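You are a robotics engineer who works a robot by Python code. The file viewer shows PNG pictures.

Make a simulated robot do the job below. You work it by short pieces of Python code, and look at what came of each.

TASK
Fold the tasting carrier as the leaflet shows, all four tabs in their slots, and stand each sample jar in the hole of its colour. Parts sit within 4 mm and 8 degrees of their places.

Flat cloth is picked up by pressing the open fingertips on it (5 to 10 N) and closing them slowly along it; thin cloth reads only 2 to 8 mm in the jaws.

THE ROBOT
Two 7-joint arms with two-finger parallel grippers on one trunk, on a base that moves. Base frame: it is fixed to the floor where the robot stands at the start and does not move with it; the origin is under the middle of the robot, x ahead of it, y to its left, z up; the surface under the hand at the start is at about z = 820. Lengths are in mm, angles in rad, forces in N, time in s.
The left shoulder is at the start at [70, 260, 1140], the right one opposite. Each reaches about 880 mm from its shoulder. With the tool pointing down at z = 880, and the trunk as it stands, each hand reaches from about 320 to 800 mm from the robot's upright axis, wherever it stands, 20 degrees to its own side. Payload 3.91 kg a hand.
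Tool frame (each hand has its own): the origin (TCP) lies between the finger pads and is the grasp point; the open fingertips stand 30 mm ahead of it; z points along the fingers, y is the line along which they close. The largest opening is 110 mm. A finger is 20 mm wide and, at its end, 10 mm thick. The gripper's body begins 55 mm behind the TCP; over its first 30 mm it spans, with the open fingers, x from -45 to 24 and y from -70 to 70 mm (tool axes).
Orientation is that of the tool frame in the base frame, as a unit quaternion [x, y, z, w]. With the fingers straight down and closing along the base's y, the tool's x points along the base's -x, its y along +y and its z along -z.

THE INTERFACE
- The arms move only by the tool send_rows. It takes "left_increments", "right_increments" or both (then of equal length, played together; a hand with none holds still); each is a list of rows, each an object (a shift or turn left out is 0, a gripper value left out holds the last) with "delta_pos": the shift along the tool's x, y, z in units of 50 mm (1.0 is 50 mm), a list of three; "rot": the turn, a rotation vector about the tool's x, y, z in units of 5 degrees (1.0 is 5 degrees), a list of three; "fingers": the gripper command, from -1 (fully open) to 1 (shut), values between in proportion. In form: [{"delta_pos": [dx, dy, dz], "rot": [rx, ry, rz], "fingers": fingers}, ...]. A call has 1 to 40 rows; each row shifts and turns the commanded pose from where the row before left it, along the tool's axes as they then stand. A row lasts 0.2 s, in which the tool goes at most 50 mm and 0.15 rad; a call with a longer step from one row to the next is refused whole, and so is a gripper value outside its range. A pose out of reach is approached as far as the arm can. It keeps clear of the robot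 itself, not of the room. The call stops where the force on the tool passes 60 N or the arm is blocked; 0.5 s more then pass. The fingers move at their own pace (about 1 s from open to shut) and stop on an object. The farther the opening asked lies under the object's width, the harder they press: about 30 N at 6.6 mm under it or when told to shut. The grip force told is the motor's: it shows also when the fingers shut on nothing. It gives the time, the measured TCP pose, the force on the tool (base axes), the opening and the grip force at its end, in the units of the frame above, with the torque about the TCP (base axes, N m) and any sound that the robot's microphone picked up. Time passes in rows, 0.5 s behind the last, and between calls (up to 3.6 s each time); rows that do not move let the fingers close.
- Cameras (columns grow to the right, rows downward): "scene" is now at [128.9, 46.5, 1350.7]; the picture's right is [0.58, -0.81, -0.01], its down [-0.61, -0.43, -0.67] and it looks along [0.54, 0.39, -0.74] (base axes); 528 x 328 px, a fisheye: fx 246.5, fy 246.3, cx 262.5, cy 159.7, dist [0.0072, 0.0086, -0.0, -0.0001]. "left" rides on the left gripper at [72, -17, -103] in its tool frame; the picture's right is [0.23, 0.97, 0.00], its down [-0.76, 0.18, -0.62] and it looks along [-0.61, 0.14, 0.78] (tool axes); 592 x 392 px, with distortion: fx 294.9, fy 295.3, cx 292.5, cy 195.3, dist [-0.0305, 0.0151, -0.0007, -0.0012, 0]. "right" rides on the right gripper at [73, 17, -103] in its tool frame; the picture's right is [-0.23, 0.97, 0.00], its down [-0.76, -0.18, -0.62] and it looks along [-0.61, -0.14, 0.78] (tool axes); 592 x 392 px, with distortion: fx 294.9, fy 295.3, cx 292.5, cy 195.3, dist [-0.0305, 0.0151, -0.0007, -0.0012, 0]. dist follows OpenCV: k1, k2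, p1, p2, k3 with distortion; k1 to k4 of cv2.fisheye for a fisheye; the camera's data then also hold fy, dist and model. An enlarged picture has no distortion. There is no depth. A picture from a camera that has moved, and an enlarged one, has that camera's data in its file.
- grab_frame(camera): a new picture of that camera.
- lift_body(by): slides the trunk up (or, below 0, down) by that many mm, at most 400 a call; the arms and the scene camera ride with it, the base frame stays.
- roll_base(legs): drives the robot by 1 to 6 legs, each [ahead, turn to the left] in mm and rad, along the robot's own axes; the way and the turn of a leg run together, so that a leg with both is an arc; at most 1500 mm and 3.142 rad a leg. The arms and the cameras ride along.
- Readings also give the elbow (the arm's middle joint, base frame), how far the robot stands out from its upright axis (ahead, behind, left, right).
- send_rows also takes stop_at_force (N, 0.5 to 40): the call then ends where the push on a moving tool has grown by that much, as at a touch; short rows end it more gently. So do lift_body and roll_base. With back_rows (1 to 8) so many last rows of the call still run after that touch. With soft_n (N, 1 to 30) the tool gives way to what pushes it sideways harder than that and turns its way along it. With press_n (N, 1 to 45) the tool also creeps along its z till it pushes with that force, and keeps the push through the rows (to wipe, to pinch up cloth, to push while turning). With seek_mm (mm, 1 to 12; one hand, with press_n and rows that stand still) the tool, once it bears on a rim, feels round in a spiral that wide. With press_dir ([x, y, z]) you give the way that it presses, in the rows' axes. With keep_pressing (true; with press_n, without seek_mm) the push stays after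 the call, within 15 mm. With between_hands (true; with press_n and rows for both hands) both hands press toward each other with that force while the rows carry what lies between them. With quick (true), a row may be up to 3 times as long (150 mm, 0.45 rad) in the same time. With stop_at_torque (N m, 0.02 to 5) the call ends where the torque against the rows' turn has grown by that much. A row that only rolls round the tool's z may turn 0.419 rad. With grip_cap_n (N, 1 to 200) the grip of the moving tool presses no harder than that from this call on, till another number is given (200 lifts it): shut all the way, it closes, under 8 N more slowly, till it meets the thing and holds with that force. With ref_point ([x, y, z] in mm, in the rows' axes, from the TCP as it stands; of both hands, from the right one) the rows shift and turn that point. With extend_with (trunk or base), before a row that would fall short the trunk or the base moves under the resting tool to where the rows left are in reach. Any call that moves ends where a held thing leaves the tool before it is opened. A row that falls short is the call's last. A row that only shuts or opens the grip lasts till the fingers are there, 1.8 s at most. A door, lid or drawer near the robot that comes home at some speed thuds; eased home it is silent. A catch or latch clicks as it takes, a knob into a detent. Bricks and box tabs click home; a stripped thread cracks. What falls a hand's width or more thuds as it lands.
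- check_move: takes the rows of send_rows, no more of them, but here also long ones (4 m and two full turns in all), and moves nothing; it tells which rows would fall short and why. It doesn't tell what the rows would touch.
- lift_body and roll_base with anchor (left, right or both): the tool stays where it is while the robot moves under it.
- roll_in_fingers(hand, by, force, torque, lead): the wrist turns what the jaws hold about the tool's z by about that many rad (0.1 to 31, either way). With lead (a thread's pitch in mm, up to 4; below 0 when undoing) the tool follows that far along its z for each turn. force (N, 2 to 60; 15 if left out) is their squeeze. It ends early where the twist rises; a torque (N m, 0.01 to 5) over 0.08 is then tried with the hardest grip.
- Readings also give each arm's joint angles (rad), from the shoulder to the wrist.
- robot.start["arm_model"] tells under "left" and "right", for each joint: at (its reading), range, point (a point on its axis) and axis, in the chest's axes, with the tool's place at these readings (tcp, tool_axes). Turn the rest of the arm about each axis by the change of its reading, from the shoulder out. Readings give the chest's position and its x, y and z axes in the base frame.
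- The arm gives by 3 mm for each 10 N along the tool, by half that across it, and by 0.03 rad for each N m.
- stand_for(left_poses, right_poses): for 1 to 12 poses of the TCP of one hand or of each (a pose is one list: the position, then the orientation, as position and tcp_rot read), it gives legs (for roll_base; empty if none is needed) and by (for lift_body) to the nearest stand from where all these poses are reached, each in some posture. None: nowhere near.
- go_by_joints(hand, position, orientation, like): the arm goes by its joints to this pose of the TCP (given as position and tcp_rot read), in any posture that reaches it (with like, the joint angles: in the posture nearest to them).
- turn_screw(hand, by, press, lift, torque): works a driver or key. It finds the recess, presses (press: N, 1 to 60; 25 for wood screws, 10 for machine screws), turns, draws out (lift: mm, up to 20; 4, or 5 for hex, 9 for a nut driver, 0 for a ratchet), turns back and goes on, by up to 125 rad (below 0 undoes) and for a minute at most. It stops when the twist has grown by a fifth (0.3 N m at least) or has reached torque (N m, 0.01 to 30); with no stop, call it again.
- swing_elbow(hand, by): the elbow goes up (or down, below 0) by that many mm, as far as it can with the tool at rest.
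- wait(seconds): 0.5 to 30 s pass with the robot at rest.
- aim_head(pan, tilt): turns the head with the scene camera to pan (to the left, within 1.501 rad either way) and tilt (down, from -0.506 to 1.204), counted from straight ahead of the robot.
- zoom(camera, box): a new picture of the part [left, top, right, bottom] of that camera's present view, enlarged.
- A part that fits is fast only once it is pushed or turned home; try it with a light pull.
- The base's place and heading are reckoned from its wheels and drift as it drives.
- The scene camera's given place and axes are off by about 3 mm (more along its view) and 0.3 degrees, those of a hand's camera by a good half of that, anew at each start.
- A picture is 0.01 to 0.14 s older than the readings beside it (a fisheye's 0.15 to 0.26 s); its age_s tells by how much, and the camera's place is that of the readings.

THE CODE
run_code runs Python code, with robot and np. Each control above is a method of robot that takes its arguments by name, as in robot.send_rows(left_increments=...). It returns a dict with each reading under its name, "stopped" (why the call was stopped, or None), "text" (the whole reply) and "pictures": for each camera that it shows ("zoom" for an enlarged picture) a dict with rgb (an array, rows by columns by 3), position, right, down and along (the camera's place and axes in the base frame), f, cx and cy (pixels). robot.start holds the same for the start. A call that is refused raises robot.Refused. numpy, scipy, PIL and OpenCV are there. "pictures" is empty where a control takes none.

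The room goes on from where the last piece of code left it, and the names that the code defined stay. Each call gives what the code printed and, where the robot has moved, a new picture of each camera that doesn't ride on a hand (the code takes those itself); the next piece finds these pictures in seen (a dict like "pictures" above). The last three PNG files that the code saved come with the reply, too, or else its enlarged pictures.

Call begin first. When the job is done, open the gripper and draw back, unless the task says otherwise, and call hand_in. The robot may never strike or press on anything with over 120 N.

Request:
begin()

```text
The code runs in /workdir/runs/start0.
clock: 0.0
left_position: [342.9, 474.3, 1088.3]
left_tcp_rot: [0.001, 1.0, 0.0, 0.0]
left_wrist_force: [0.6, -0.4, -0.1]
left_moment: [0.01, 0.01, -0.01]
left_grip_width: 110.2
left_grasp_force: 0.0
left_joint angles: [0.033, 2.251, 0.157, 2.215, -1.239, 0.63, 2.37]
left_elbow: [91.3, 552.2, 1383.6]
right_position: [453.1, 80.3, 1055.5]
right_tcp_rot: [0.0, 1.0, 0.001, -0.001]
right_wrist_force: [0.4, -0.5, -0.7]
right_moment: [-0.03, 0.01, -0.02]
right_grip_width: 110.1
right_grasp_force: 0.0
right_joint angles: [2.18, -0.19, -1.74, 1.518, -1.306, 0.599, -2.972]
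right_elbow: [373.1, -157.8, 1343.5]
trunk travel left (down, up): [-650.0, 290.0]
robot x, y, heading: [-1.3, 1.3, 0.001]
stands out: [499.0, 284.0, 635.0, 326.0]
chest position: [13.2, 1.1, 1141.7]
chest axes: [[0.9999, 0.0, -0.0107], [0.0, 1.0, -0.0003], [0.0107, 0.0003, 0.9999]]
head pan, tilt: [0.62, 0.827]
at 0 s; pictures: scene
```

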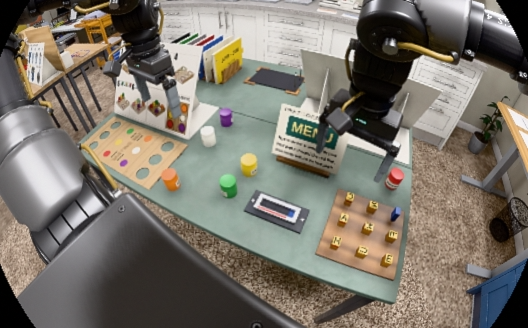

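```python
from PIL import Image
import cv2, json
print(robot.start.keys())
for k,v in robot.start.items():
    if k not in('pictures','text'): print(k,v)
def save(p,name,scale=1):
    im=Image.fromarray(p['rgb'])
    if scale!=1: im=im.resize((int(im.width*scale),int(im.height*scale)),Image.LANCZOS)
    im.save(name)
r=robot.grab_frame(camera='left'); print(r['text']); 
p=r['pictures']['left']; print({k:v for k,v in p.items() if k!='rgb'})
save(p,'l.png',2)
r=robot.zoom(camera='scene',box=[70,30,270,210]); print(r['text']); p=r['pictures']['zoom']; save(p,'z.png')
print({k:v for k,v in p.items() if k!='rgb'},p['rgb'].shape)
r=robot.grab_frame(camera='right'); save(r['pictures']['right'],'r.png',2)
```

```text
dict_keys(['stopped', 'text', 'clock', 'left_position', 'left_tcp_rot', 'left_wrist_force', 'left_moment', 'left_grip_width', 'left_grasp_force', 'left_joint angles', 'left_elbow', 'right_position', 'right_tcp_rot', 'right_wrist_force', 'right_moment', 'right_grip_width', 'right_grasp_force', 'right_joint angles', 'right_elbow', 'trunk travel left (down, up)', 'robot x, y, heading', 'stands out', 'chest position', 'chest axes', 'head pan, tilt', 'pictures', 'arm_model'])
stopped None
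clock 0.0
left_position [342.9, 474.3, 1088.3]
left_tcp_rot [0.001, 1.0, 0.0, 0.0]
left_wrist_force [0.6, -0.4, -0.1]
left_moment [0.01, 0.01, -0.01]
left_grip_width 110.2
left_grasp_force 0.0
left_joint angles [0.033, 2.251, 0.157, 2.215, -1.239, 0.63, 2.37]
left_elbow [91.3, 552.2, 1383.6]
right_position [453.1, 80.3, 1055.5]
right_tcp_rot [0.0, 1.0, 0.001, -0.001]
right_wrist_force [0.4, -0.5, -0.7]
right_moment [-0.03, 0.01, -0.02]
right_grip_width 110.1
right_grasp_force 0.0
right_joint angles [2.18, -0.19, -1.74, 1.518, -1.306, 0.599, -2.972]
right_elbow [373.1, -157.8, 1343.5]
trunk travel left (down, up) [-650.0, 290.0]
robot x, y, heading [-1.3, 1.3, 0.001]
stands out [499.0, 284.0, 635.0, 326.0]
chest position [13.2, 1.1, 1141.7]
chest axes [[0.9999, 0.0, -0.0107], [0.0, 1.0, -0.0003], [0.0107, 0.0003, 0.9999]]
head pan, tilt [0.62, 0.827]
arm_model {'left': {'at': [0.03246, 2.252, 0.15638, 2.2143, -1.23901, 0.63024, 2.36981], 'range': [[-1.15192, 2.96706], [-0.40143, 2.56563], [-2.56563, 2.56563], [0.03491, 2.51327], [-1.46608, 1.46608], [-2.00713, 2.00713], [-3.00197, 3.00197]], 'point': [[57.9, 187.4, -1.2], [57.9, 259.8, -1.2], [54.8, 347.9, 70.3], [78.1, 550.6, 242.1], [281.7, 441.7, 203.4], [315.7, 473.6, 141.5], [316.9, 473.6, 86.5]], 'axis': [[0.0, -1.0, -0.0003], [0.9991, 0.0, 0.043], [0.0271, -0.7766, -0.6294], [0.1885, 0.6223, -0.7597], [-0.5674, -0.5624, -0.6015], [-0.6964, 0.7175, -0.0139], [-0.0206, -0.0006, 0.9998]], 'slides': [False, False, False, False, False, False, False], 'tcp': [319.7, 473.7, -48.5], 'tool_axes': [[-0.9998, 0.0011, -0.0206], [0.0011, 1.0, 0.0006], [0.0206, 0.0006, -0.9998]]}, 'right': {'at': [2.17939, -0.19076, -1.74009, 1.51913, -1.30551, 0.59935, -2.97195], 'range': [[-1.15192, 2.96706], [-0.40143, 2.56563], [-2.56563, 2.56563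], [0.03491, 2.51327], [-1.46608, 1.46608], [-2.00713, 2.00713], [-3.00197, 3.00197]], 'point': [[57.9, -188.2, -1.3], [57.9, -260.5, -1.3], [148.6, -239.0, 63.4], [358.7, -158.8, 206.7], [380.5, 72.1, 174.7], [425.0, 79.6, 111.7], [426.2, 79.7, 56.7]], 'axis': [[0.0, -1.0, -0.0003], [0.5804, 0.0003, -0.8143], [0.7995, 0.1895, 0.57], [-0.5982, 0.1651, 0.7842], [0.8013, 0.1393, 0.5819], [-0.1695, 0.9855, -0.0025], [0.0218, 0.0012, -0.9998]], 'slides': [False, False, False, False, False, False, False], 'tcp': [429.2, 79.8, -78.3], 'tool_axes': [[-0.9998, -0.0007, -0.0218], [-0.0008, 1.0, 0.0012], [0.0218, 0.0012, -0.9998]]}}
taken
{'position': array([ 270.9,  457.1, 1191.5]), 'right': array([-2.278e-01,  9.737e-01,  9.000e-04]), 'down': array([0.7618, 0.1776, 0.623 ]), 'along': array([ 0.6065,  0.1427, -0.7822]), 'f': 294.9, 'cx': 292.5, 'cy': 195.3, 'fy': 295.3, 'dist': array([-0.0305,  0.0151, -0.0007, -0.0012,  0.    ]), 'model': 'radial', 'age_s': 0.048}
1.87 times; it has an f, cx and cy of its own
{'position': array([ 128.9,   46.5, 1350.7]), 'right': array([ 0.581 , -0.8139, -0.0059]), 'down': array([-0.6062, -0.4279, -0.6704]), 'along': array([ 0.543 ,  0.3931, -0.742 ]), 'f': 460.9, 'cx': 512.4, 'cy': 376.6, 'age_s': 0.17} (528, 528, 3)
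at 0 s; pictures: l.png, z.png, r.png
```

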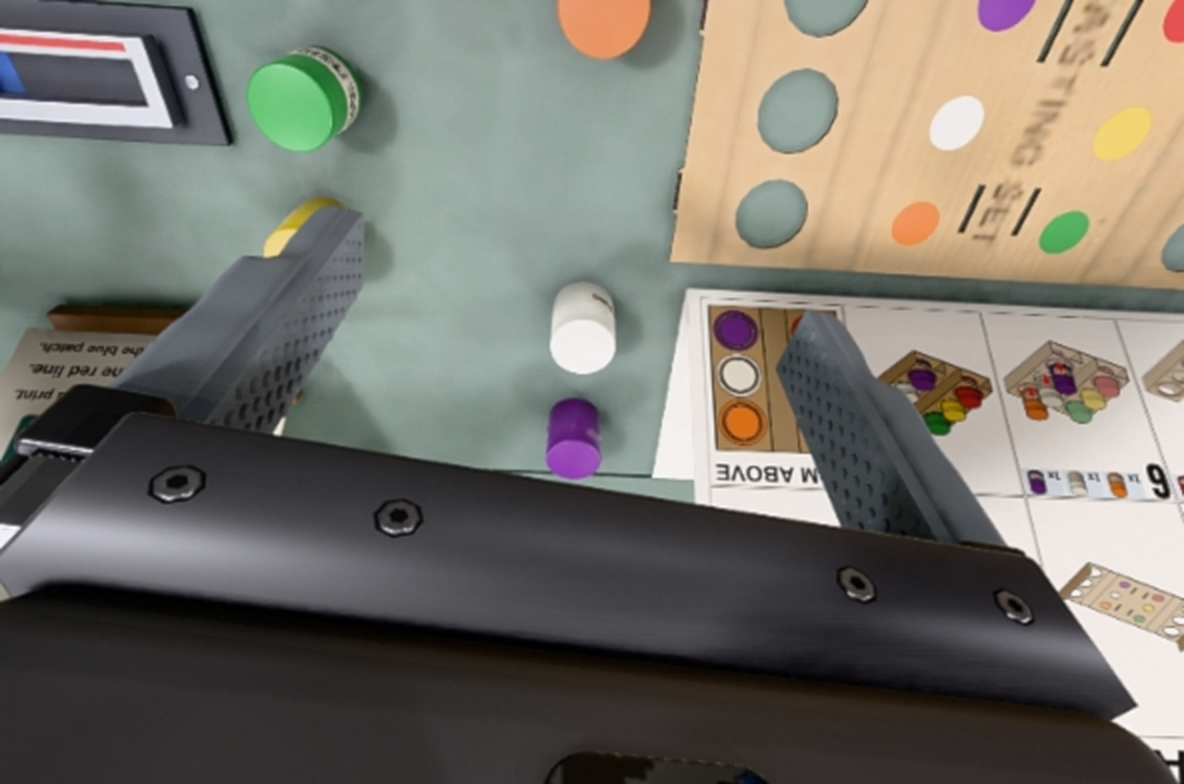

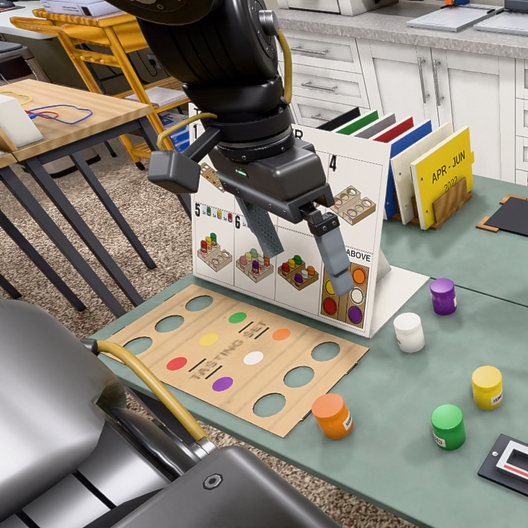

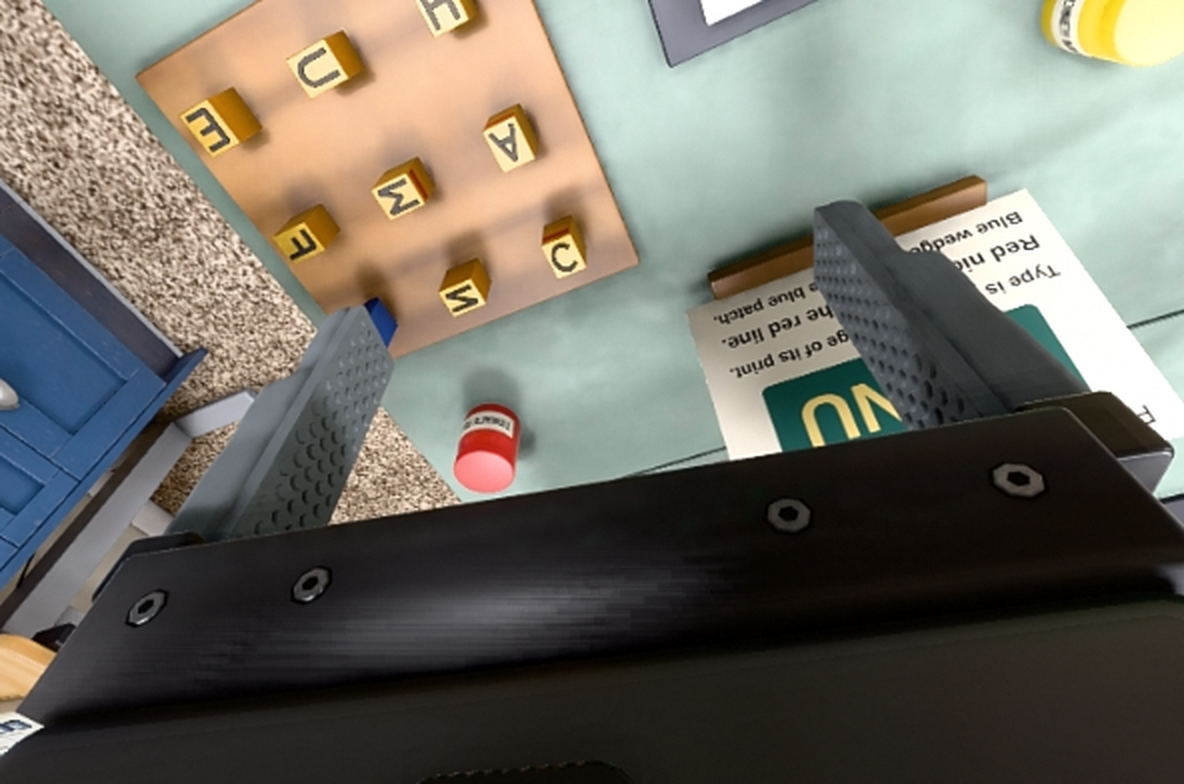

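```python
from scipy.spatial.transform import Rotation as Rot, Slerp
np.set_printoptions(precision=1,suppress=True,linewidth=150)
S={}
def upd(r):
    for k,v in r.items():
        if k not in ('pictures','text'): S[k]=v
    return r
upd(robot.start)
def pose(h): return np.array(S[h+'_position'],float), Rot.from_quat(S[h+'_tcp_rot'])
def rows_to(p0,R0,p1,R1,step=30,astep=0.12,fingers=None,n=None):
    d=np.array(p1,float)-p0; rv=(R0.inv()*R1).as_rotvec()
    if n is None: n=max(1,int(np.ceil(np.linalg.norm(d)/step)),int(np.ceil(np.linalg.norm(rv)/astep)))
    rows=[];R=R0
    for i in range(n):
        row={'delta_pos':(R.inv().apply(d/n)/50).tolist(),'rot':(np.degrees(rv/n)/5).tolist()}
        if fingers is not None: row['fingers']=fingers
        rows.append(row); R=R*Rot.from_rotvec(rv/n)
    return rows
def stat(h,r=None):
    p,R=pose(h)
    print(h,'p',p,'z',np.round(R.as_matrix()[:,2],3).tolist(),'y',np.round(R.as_matrix()[:,1],3).tolist(),'F',S[h+'_wrist_force'],'w',S[h+'_grip_width'],'g',S[h+'_grasp_force'],'t',S['clock'],'STOP' if S.get('stopped') else '',S.get('stopped') or '')
def send(h,rows,**kw):
    r=upd(robot.send_rows(**{h+'_increments':rows},**kw)); return r
def move(h,p=None,R=None,step=30,astep=0.12,fingers=None,quiet=False,**kw):
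    p0,R0=pose(h)
    if p is None:p=p0
    if R is None:R=R0
    rows=rows_to(p0,R0,p,R,step,astep,fingers)
    while rows:
        r=send(h,rows[:40],**kw); rows=rows[40:]
        if r['stopped']: break
    if not quiet: stat(h)
    for l in r['text'].split('\n'):
        if any(w in l.lower() for w in ('sound','click','thud','heard','short')): print('  >>',l)
    return r
def check(h,p,R):
    p0,R0=pose(h)
    r=robot.check_move(**{h+'_increments':rows_to(p0,R0,p,R,60,0.2)}); return r['text']
DOWN=Rot.from_quat([0,1,0,0])
def Rz(d): return Rot.from_euler('z',d,degrees=True)
def Ry(d): return Rot.from_euler('y',d,degrees=True)
def Rx(d): return Rot.from_euler('x',d,degrees=True)
r=move('left',[300,560,1200])
print(r['text'])
r=robot.zoom(camera='scene',box=[100,30,220,150]); save(r['pictures']['zoom'],'z.png',2)
```

```text
left p [ 298.   560.2 1197.9] z [-0.002, 0.0, -1.0] y [0.002, 1.0, -0.0] F [0.7, -0.7, 0.7] w 110.2 g 0.1 t 2.3  
clock: 2.3
left_position: [298.0, 560.2, 1197.9]
left_tcp_rot: [0.001, 1.0, 0.0, -0.001]
left_wrist_force: [0.7, -0.7, 0.7]
left_moment: [0.02, 0.0, -0.01]
left_grip_width: 110.2
left_grasp_force: 0.1
left_joint angles: [0.208, 2.527, -0.197, 1.861, -1.321, 0.913, 1.778]
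left_elbow: [34.2, 480.5, 1446.4]
right_position: [453.1, 80.0, 1055.6]
right_tcp_rot: [-0.001, 1.0, 0.001, -0.001]
right_wrist_force: [0.6, 0.7, 0.1]
right_moment: [0.0, -0.01, -0.01]
right_grip_width: 110.1
right_grasp_force: 0.1
right_joint angles: [2.178, -0.19, -1.74, 1.518, -1.306, 0.6, -2.972]
right_elbow: [370.8, -156.2, 1343.7]
left joints allow a turn about the tool's z of: [4.712, -1.222]
trunk travel left (down, up): [-650.0, 290.0]
robot x, y, heading: [-1.3, 1.3, 0.001]
stands out: [499.0, 284.0, 630.0, 326.0]
chest position: [13.0, 1.1, 1141.8]
chest axes: [[0.9999, 0.0, -0.0105], [0.0, 1.0, -0.0003], [0.0105, 0.0003, 0.9999]]
head pan, tilt: [0.62, 0.827]
at 2 s; pictures: scene, z.png
```

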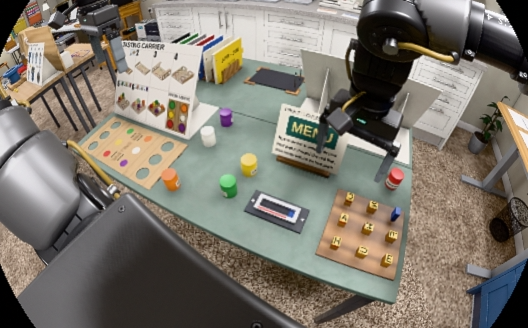

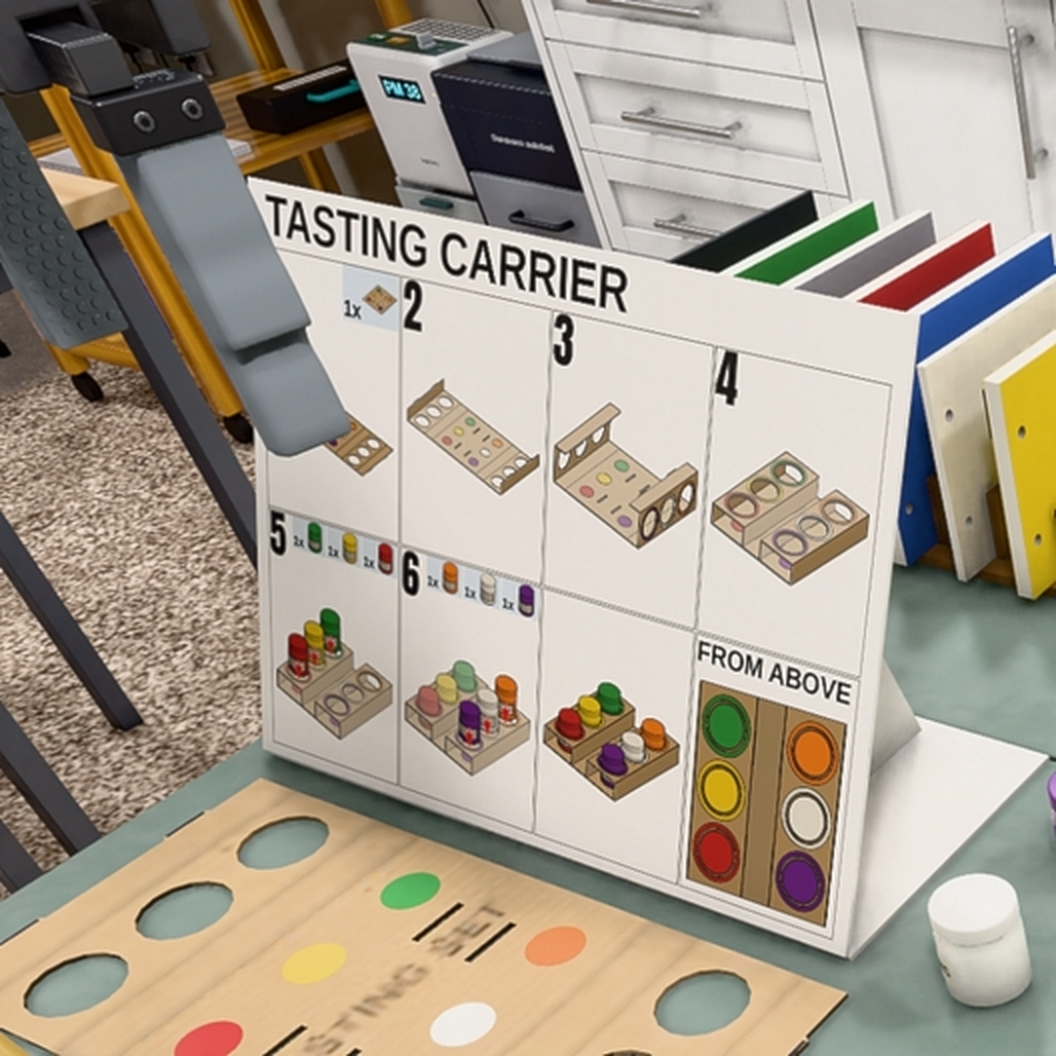

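```python
r=move('left',[250,580,1230])
r=robot.zoom(camera='scene',box=[112,45,165,98]); save(r['pictures']['zoom'],'z1.png',2);print(r['text'])
r=robot.zoom(camera='scene',box=[150,48,200,98]); save(r['pictures']['zoom'],'z2.png',2)
r=robot.zoom(camera='scene',box=[112,80,168,130]); save(r['pictures']['zoom'],'z3.png',2)
```

```text
left p [ 252.8  576.  1225.6] z [-0.0, -0.002, -1.0] y [0.002, 1.0, -0.002] F [0.0, 0.5, 0.6] w 110.2 g 0.2 t 3.4  
  >> left hand out of reach, approached as far as the arm can: row 3 (row 3: joint 2, 5 at its end (1 is at the shoulder); short by 6.0 mm and 0.0 rad)
6.43 times; it has an f, cx and cy of its own
at 3 s; pictures: scene, z1.png, z2.png, z3.png
```

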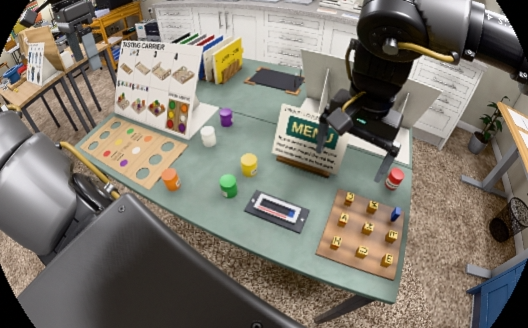

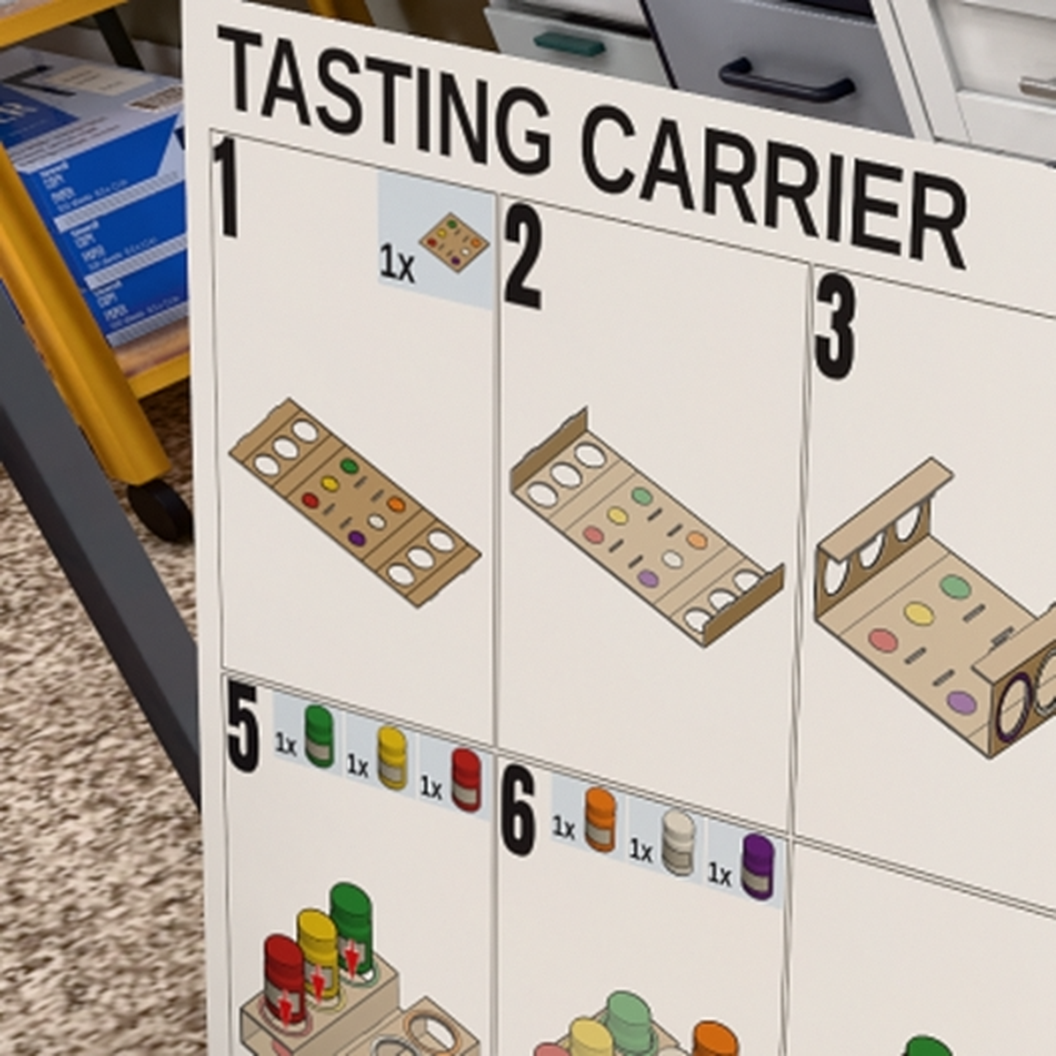

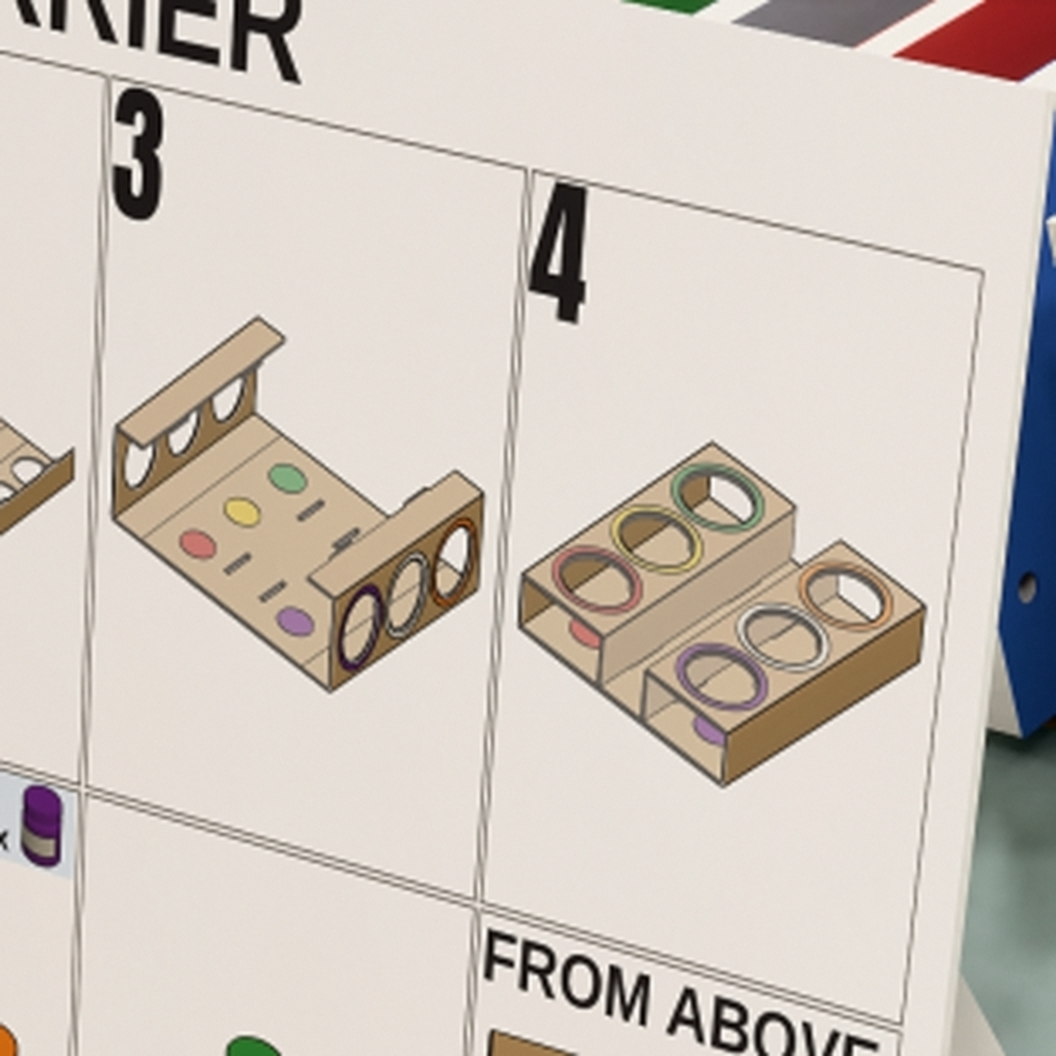

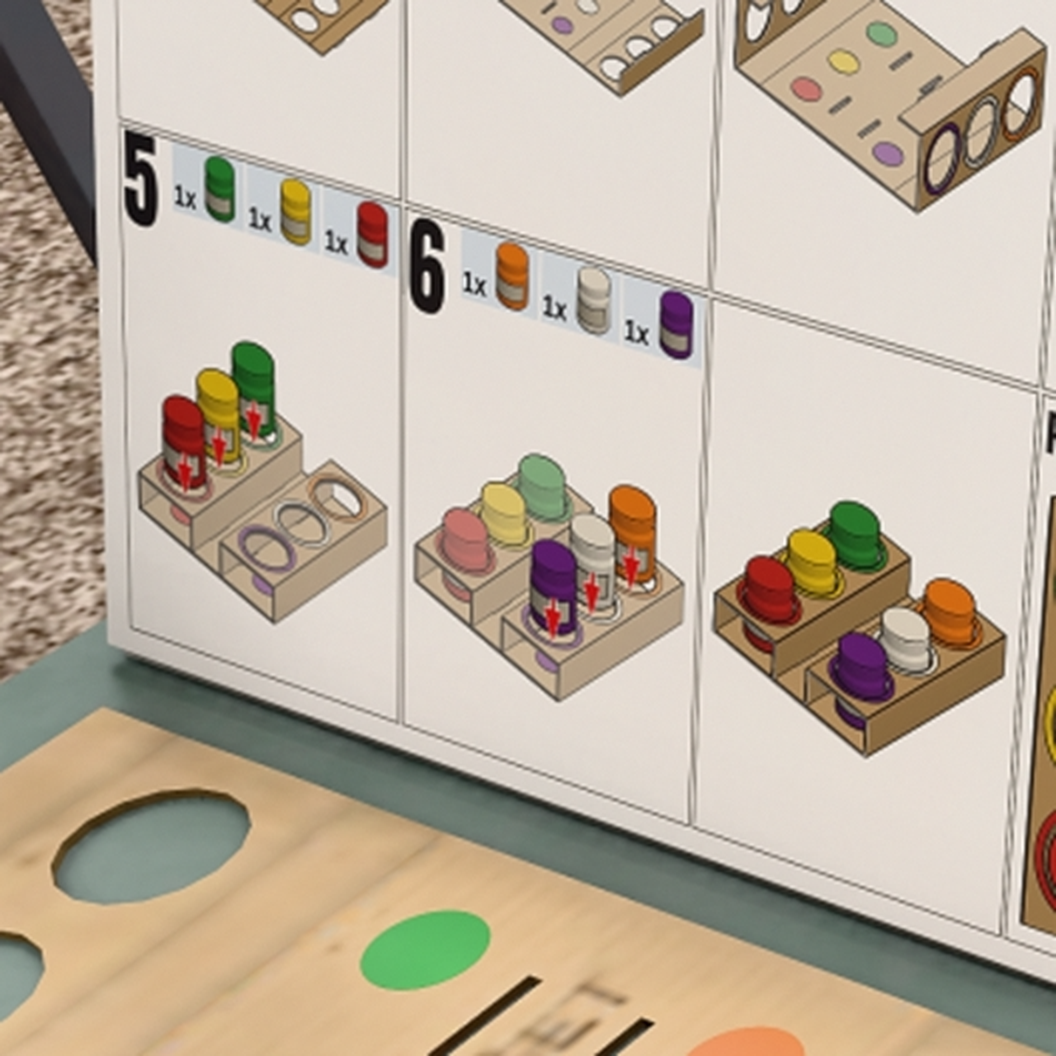

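```python
def proj(p,P):
    P=np.asarray(P,float); d=P-np.array(p['position'])
    x=d@np.array(p['right']); y=d@np.array(p['down']); z=d@np.array(p['along'])
    m=p.get('model'); f=p['f']; fy=p.get('fy',f)
    if m=='radial':
        k1,k2,p1,p2,k3=p['dist']; z=np.where(z<1,np.nan,z); a=x/z;b=y/z;r2=a*a+b*b
        s=1+k1*r2+k2*r2**2+k3*r2**3
        u=a*s+2*p1*a*b+p2*(r2+2*a*a); v=b*s+p1*(r2+2*b*b)+2*p2*a*b
    elif m is not None:
        k=p['dist']; r=np.hypot(x,y); th=np.arctan2(r,z); t=th*(1+k[0]*th**2+k[1]*th**4+k[2]*th**6+k[3]*th**8)
        u=x/r*t; v=y/r*t
    else:
        z=np.where(z<1,np.nan,z);u=x/z;v=y/z
    return np.stack([f*u+p['cx'],fy*v+p['cy']],-1)
def ray(p,u,v):
    m=p.get('model'); K=np.array([[p['f'],0,p['cx']],[0,p.get('fy',p['f']),p['cy']],[0,0,1.]])
    pt=np.array([[[u,v]]],float)
    if m=='radial': a,b=cv2.undistortPoints(pt,K,np.array(p['dist'],float))[0,0]
    elif m is not None: a,b=cv2.fisheye.undistortPoints(pt,K,np.array(p['dist'],float))[0,0]
    else: a,b=(u-p['cx'])/p['f'],(v-p['cy'])/p['f']
    d=a*np.array(p['right'])+b*np.array(p['down'])+np.array(p['along']); return np.array(p['position'],float),d/np.linalg.norm(d)
def hit(p,u,v,z):
    o,d=ray(p,u,v); return o+d*(z-o[2])/d[2]
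def tri(obs):
    A=np.zeros((3,3));b=np.zeros(3);L=[]
    for p,u,v in obs:
        o,d=ray(p,u,v);M=np.eye(3)-np.outer(d,d);A+=M;b+=M@o;L.append((M,o))
    X=np.linalg.solve(A,b); return X,[round(float(np.linalg.norm(M@(X-o))),1) for M,o in L]
def ortho(p,x0,x1,y0,y1,z,s=2.5,name=None,grid=50):
    # picture: up=+x, left=+y
    xs=x1-(np.arange(int((x1-x0)*s)))/s; ys=y1-(np.arange(int((y1-y0)*s)))/s
    X,Y=np.meshgrid(xs,ys,indexing='ij'); uv=proj(p,np.stack([X,Y,np.full_like(X,z)],-1)).astype(np.float32)
    uv=np.nan_to_num(uv,nan=-1)
    im=cv2.remap(np.ascontiguousarray(p['rgb']),uv[...,0],uv[...,1],cv2.INTER_CUBIC)
    raw=im.copy()
    if grid:
        for x in np.arange(np.ceil(x0/grid)*grid,x1,grid):
            i=int(round((x1-x)*s)); ov=im.copy(); cv2.line(ov,(0,i),(im.shape[1],i),(0,0,255),1); im=cv2.addWeighted(ov,.35,im,.65,0); cv2.putText(im,str(int(x)),(2,i-2),0,.45,(255,255,0),1)
        for y in np.arange(np.ceil(y0/grid)*grid,y1,grid):
            j=int(round((y1-y)*s)); ov=im.copy(); cv2.line(ov,(j,0),(j,im.shape[0]),(0,0,255),1); im=cv2.addWeighted(ov,.35,im,.65,0); cv2.putText(im,str(int(y)),(j+2,12),0,.45,(255,255,0),1)
    if name: Image.fromarray(im).save(name)
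    return raw
def grab(c): return robot.grab_frame(camera=c)['pictures'][c]
def zoom(c,box): return robot.zoom(camera=c,box=[int(b) for b in box])['pictures']['zoom']
ps=grab('scene'); print(ps.get('model'))
ortho(ps,100,900,-350,950,820,1,'o1.png',100)
zs=zoom('scene',[65,95,205,205]); ortho(zs,150,500,400,900,820,2.5,'o2.png')
pl=grab('left'); save(pl,'l.png',2)
```

```text
fisheye
at 3 s; pictures: o1.png, o2.png, l.png
```

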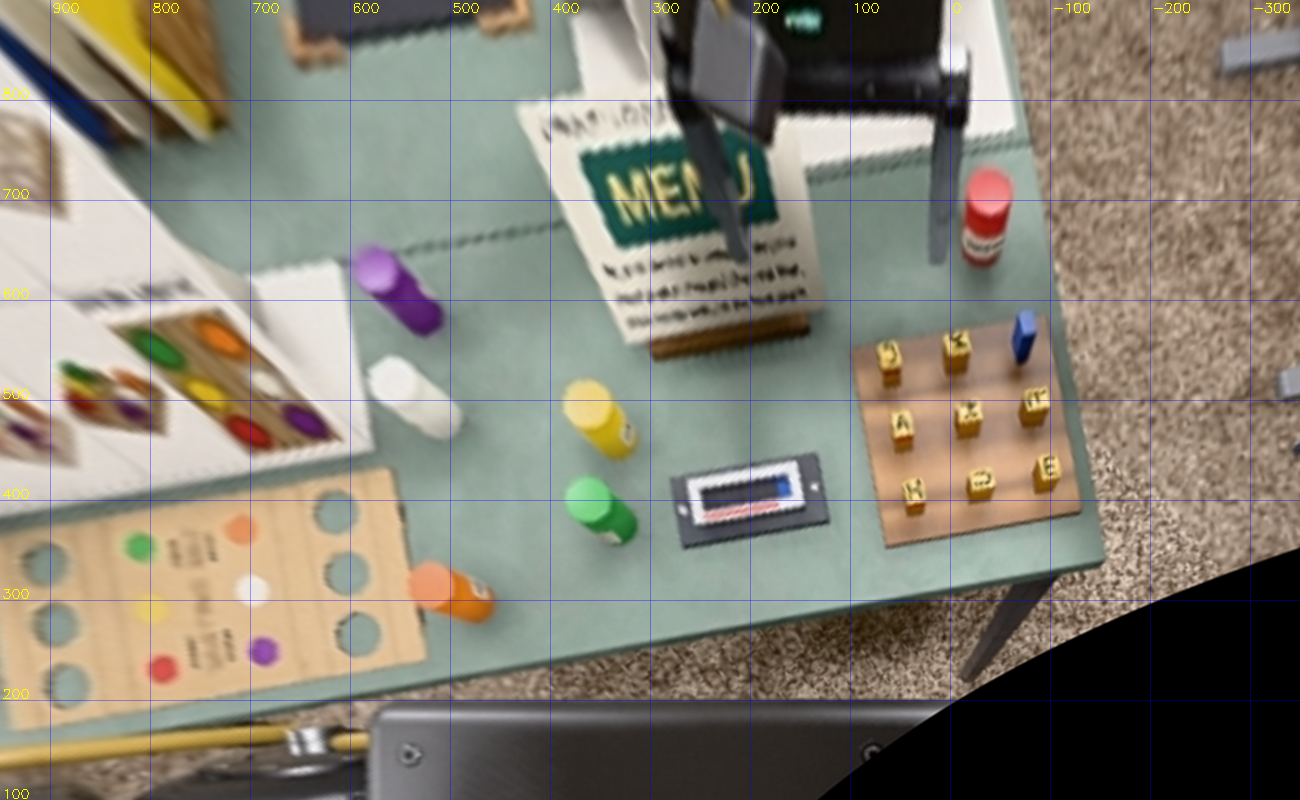

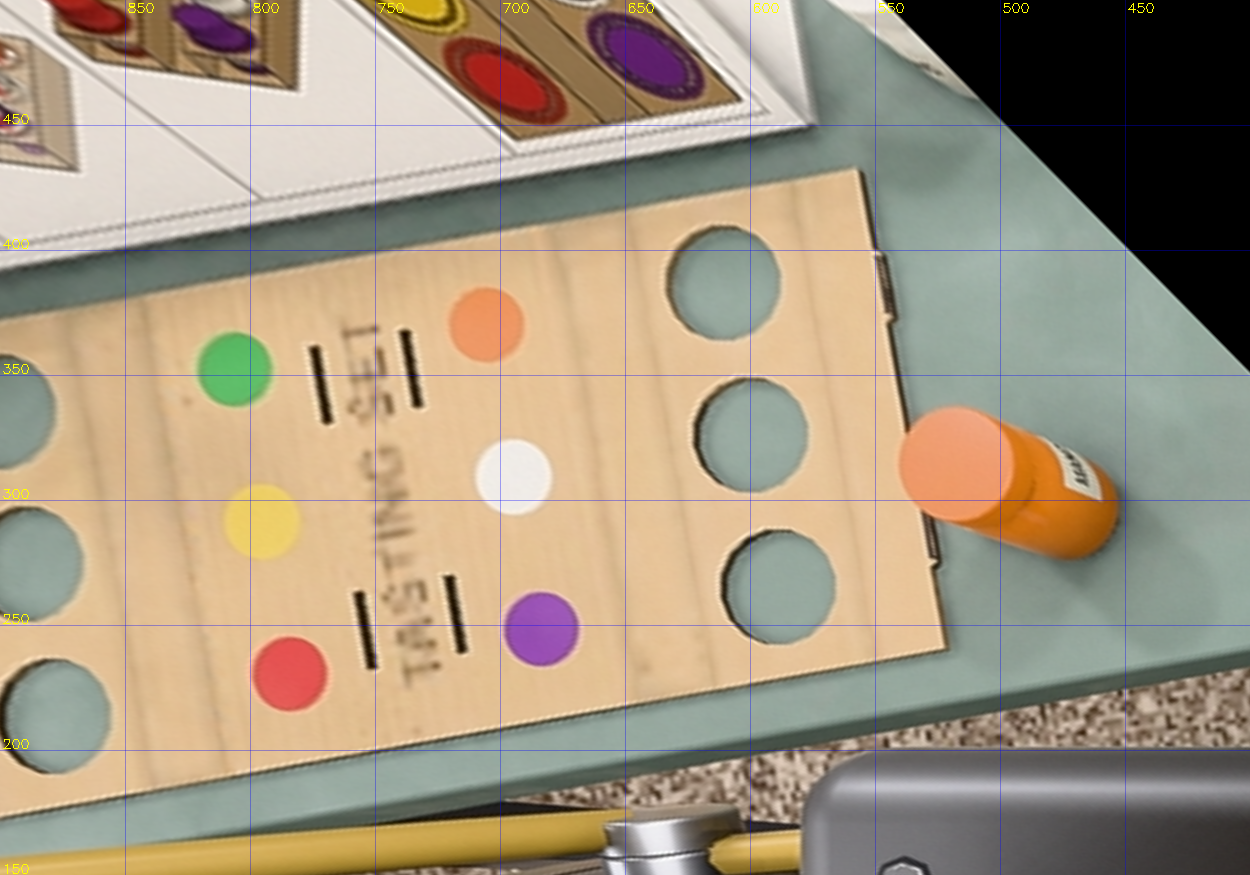

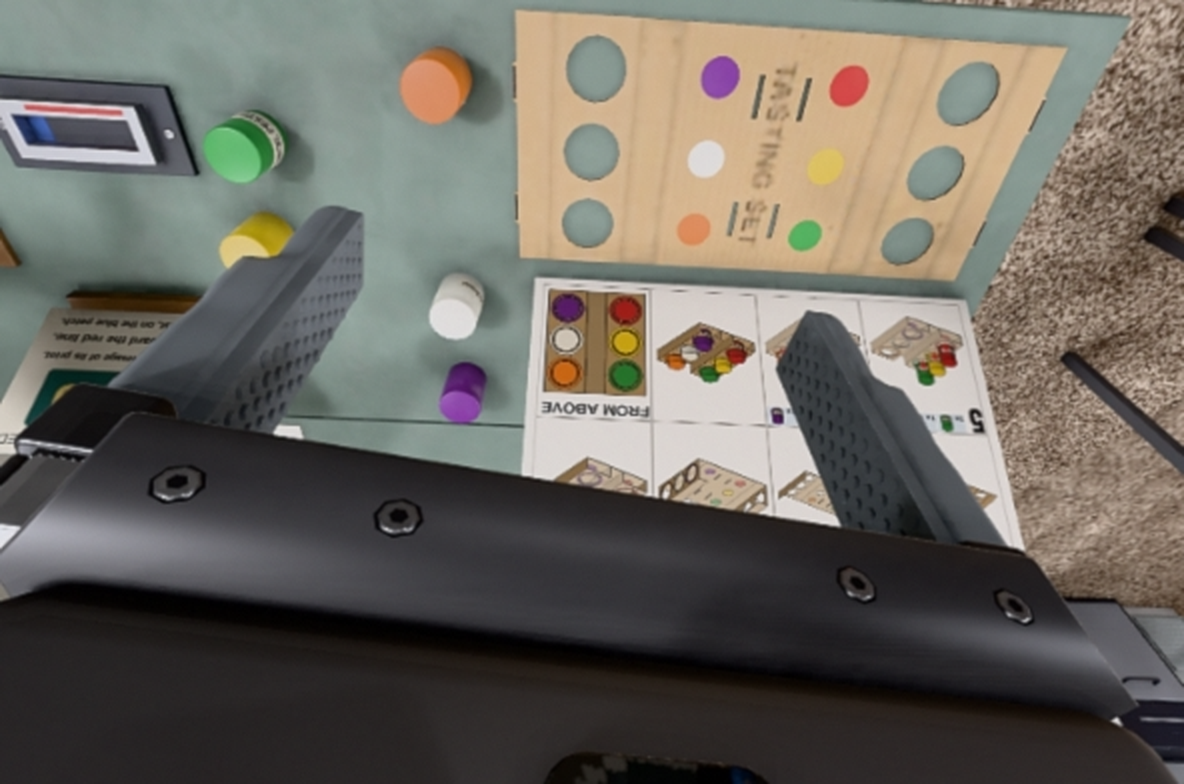

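```python
ims=[]
for pan,tilt in [(1.5,0.9),(0.0,1.2),(-1.5,0.9),(1.5,0.3)]:
    r=upd(robot.aim_head(pan=pan,tilt=tilt)); p=r['pictures'].get('scene') or grab('scene'); ims.append(p)
    print(p['position'],p['along'])
big=np.vstack([np.hstack([ims[0]['rgb'],ims[1]['rgb']]),np.hstack([ims[2]['rgb'],ims[3]['rgb']])])
Image.fromarray(big).resize((1584,984),Image.LANCZOS).save('around.png')
ortho(ims[0],-1200,1000,-200,2000,0,0.45,'f1.png',200)
print(robot.stand_for(left_poses=[[300,900,850,0,1,0,0]],right_poses=[[300,600,850,0,1,0,0]]))
```

```text
[  69.8   75.7 1345.8] [ 0.   0.6 -0.8]
[ 120.     0.5 1325.1] [ 0.4  0.  -0.9]
[  69.8  -75.4 1345.3] [ 0.  -0.6 -0.8]
[  71.5   93.6 1397.9] [ 0.1  1.  -0.3]
{'stopped': None, 'text': 'legs: [[0.0, -1.405], [-456.2, 0.0], [0.0, 1.405]]\nby: 0.0', 'legs': [[0.0, -1.405], [-456.2, 0.0], [0.0, 1.405]], 'by': 0.0, 'pictures': {}}
at 12 s; pictures: scene, around.png, f1.png
```

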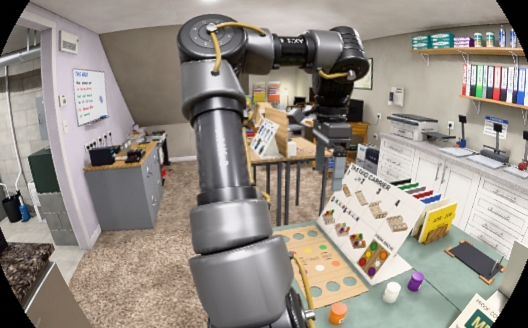

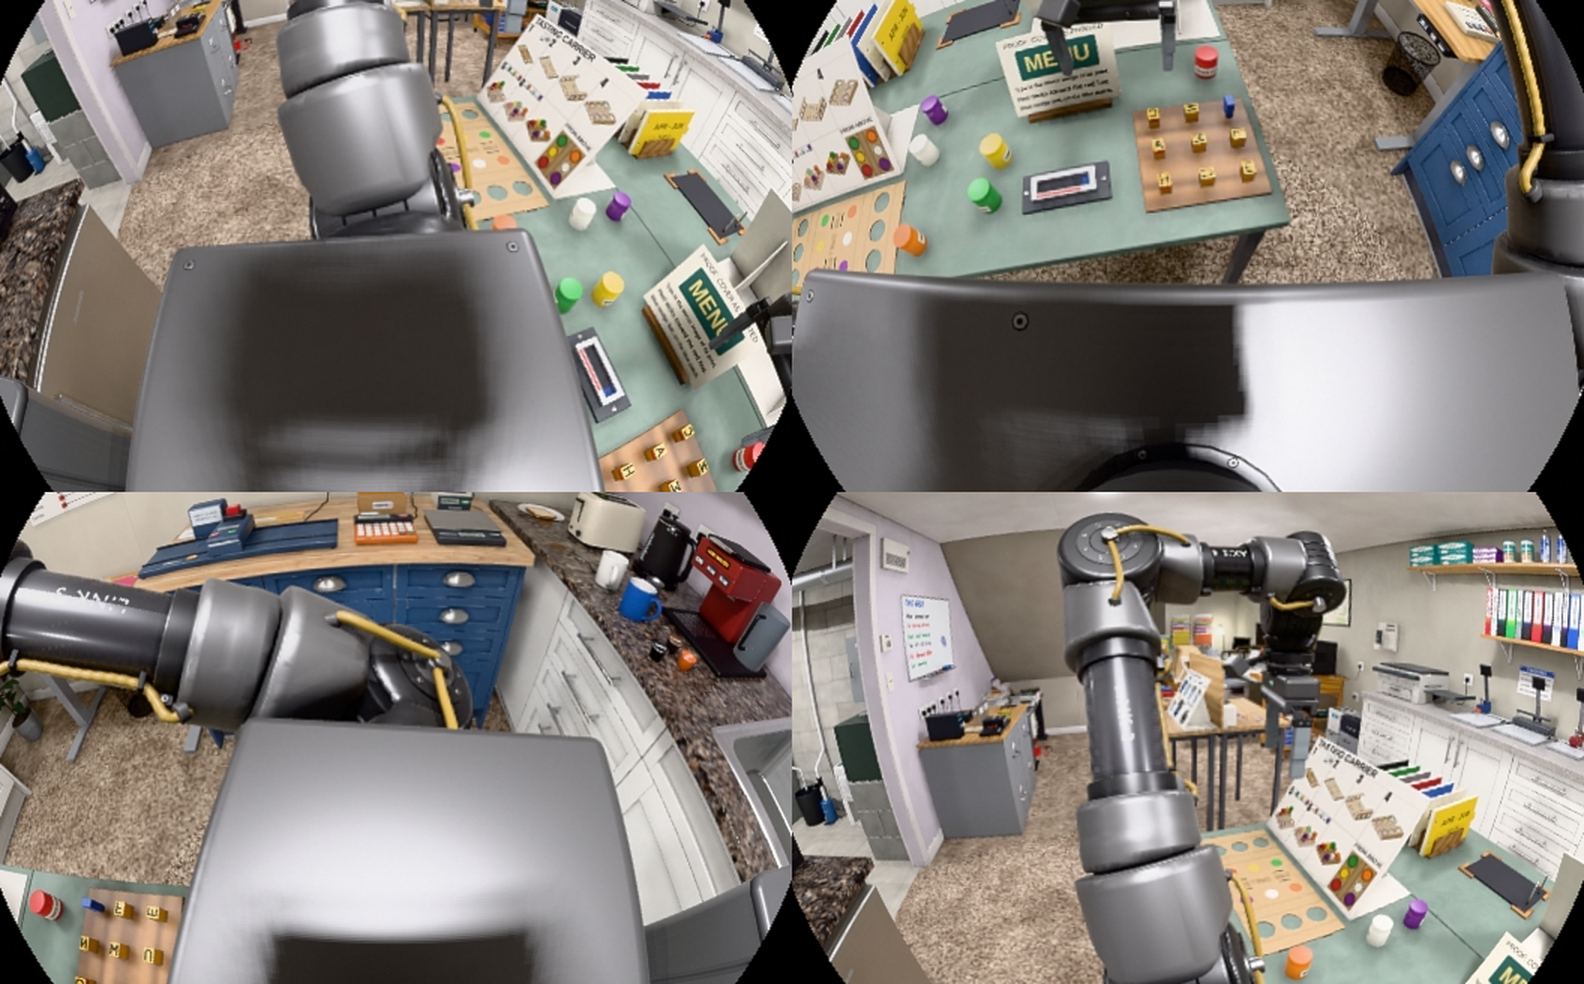

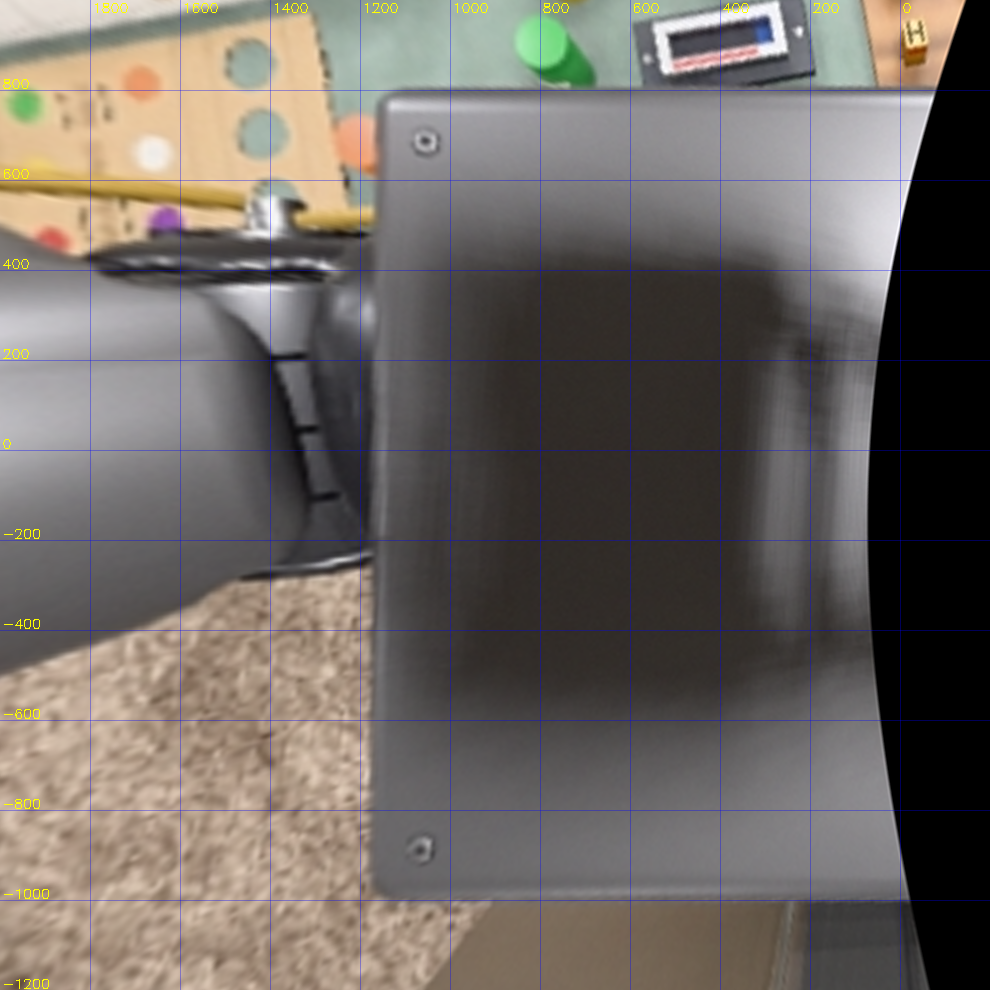

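```python
a=ortho(ims[0],-1200,1000,-200,2000,900,0.45,'f1.png',200)
a=ortho(ims[2],-1200,1000,-1600,200,900,0.45,'f2.png',200)
a=ortho(ims[3],-1500,1000,0,3000,0,0.35,'f3.png',200)
```

```text
at 12 s; pictures: f1.png, f2.png, f3.png
```

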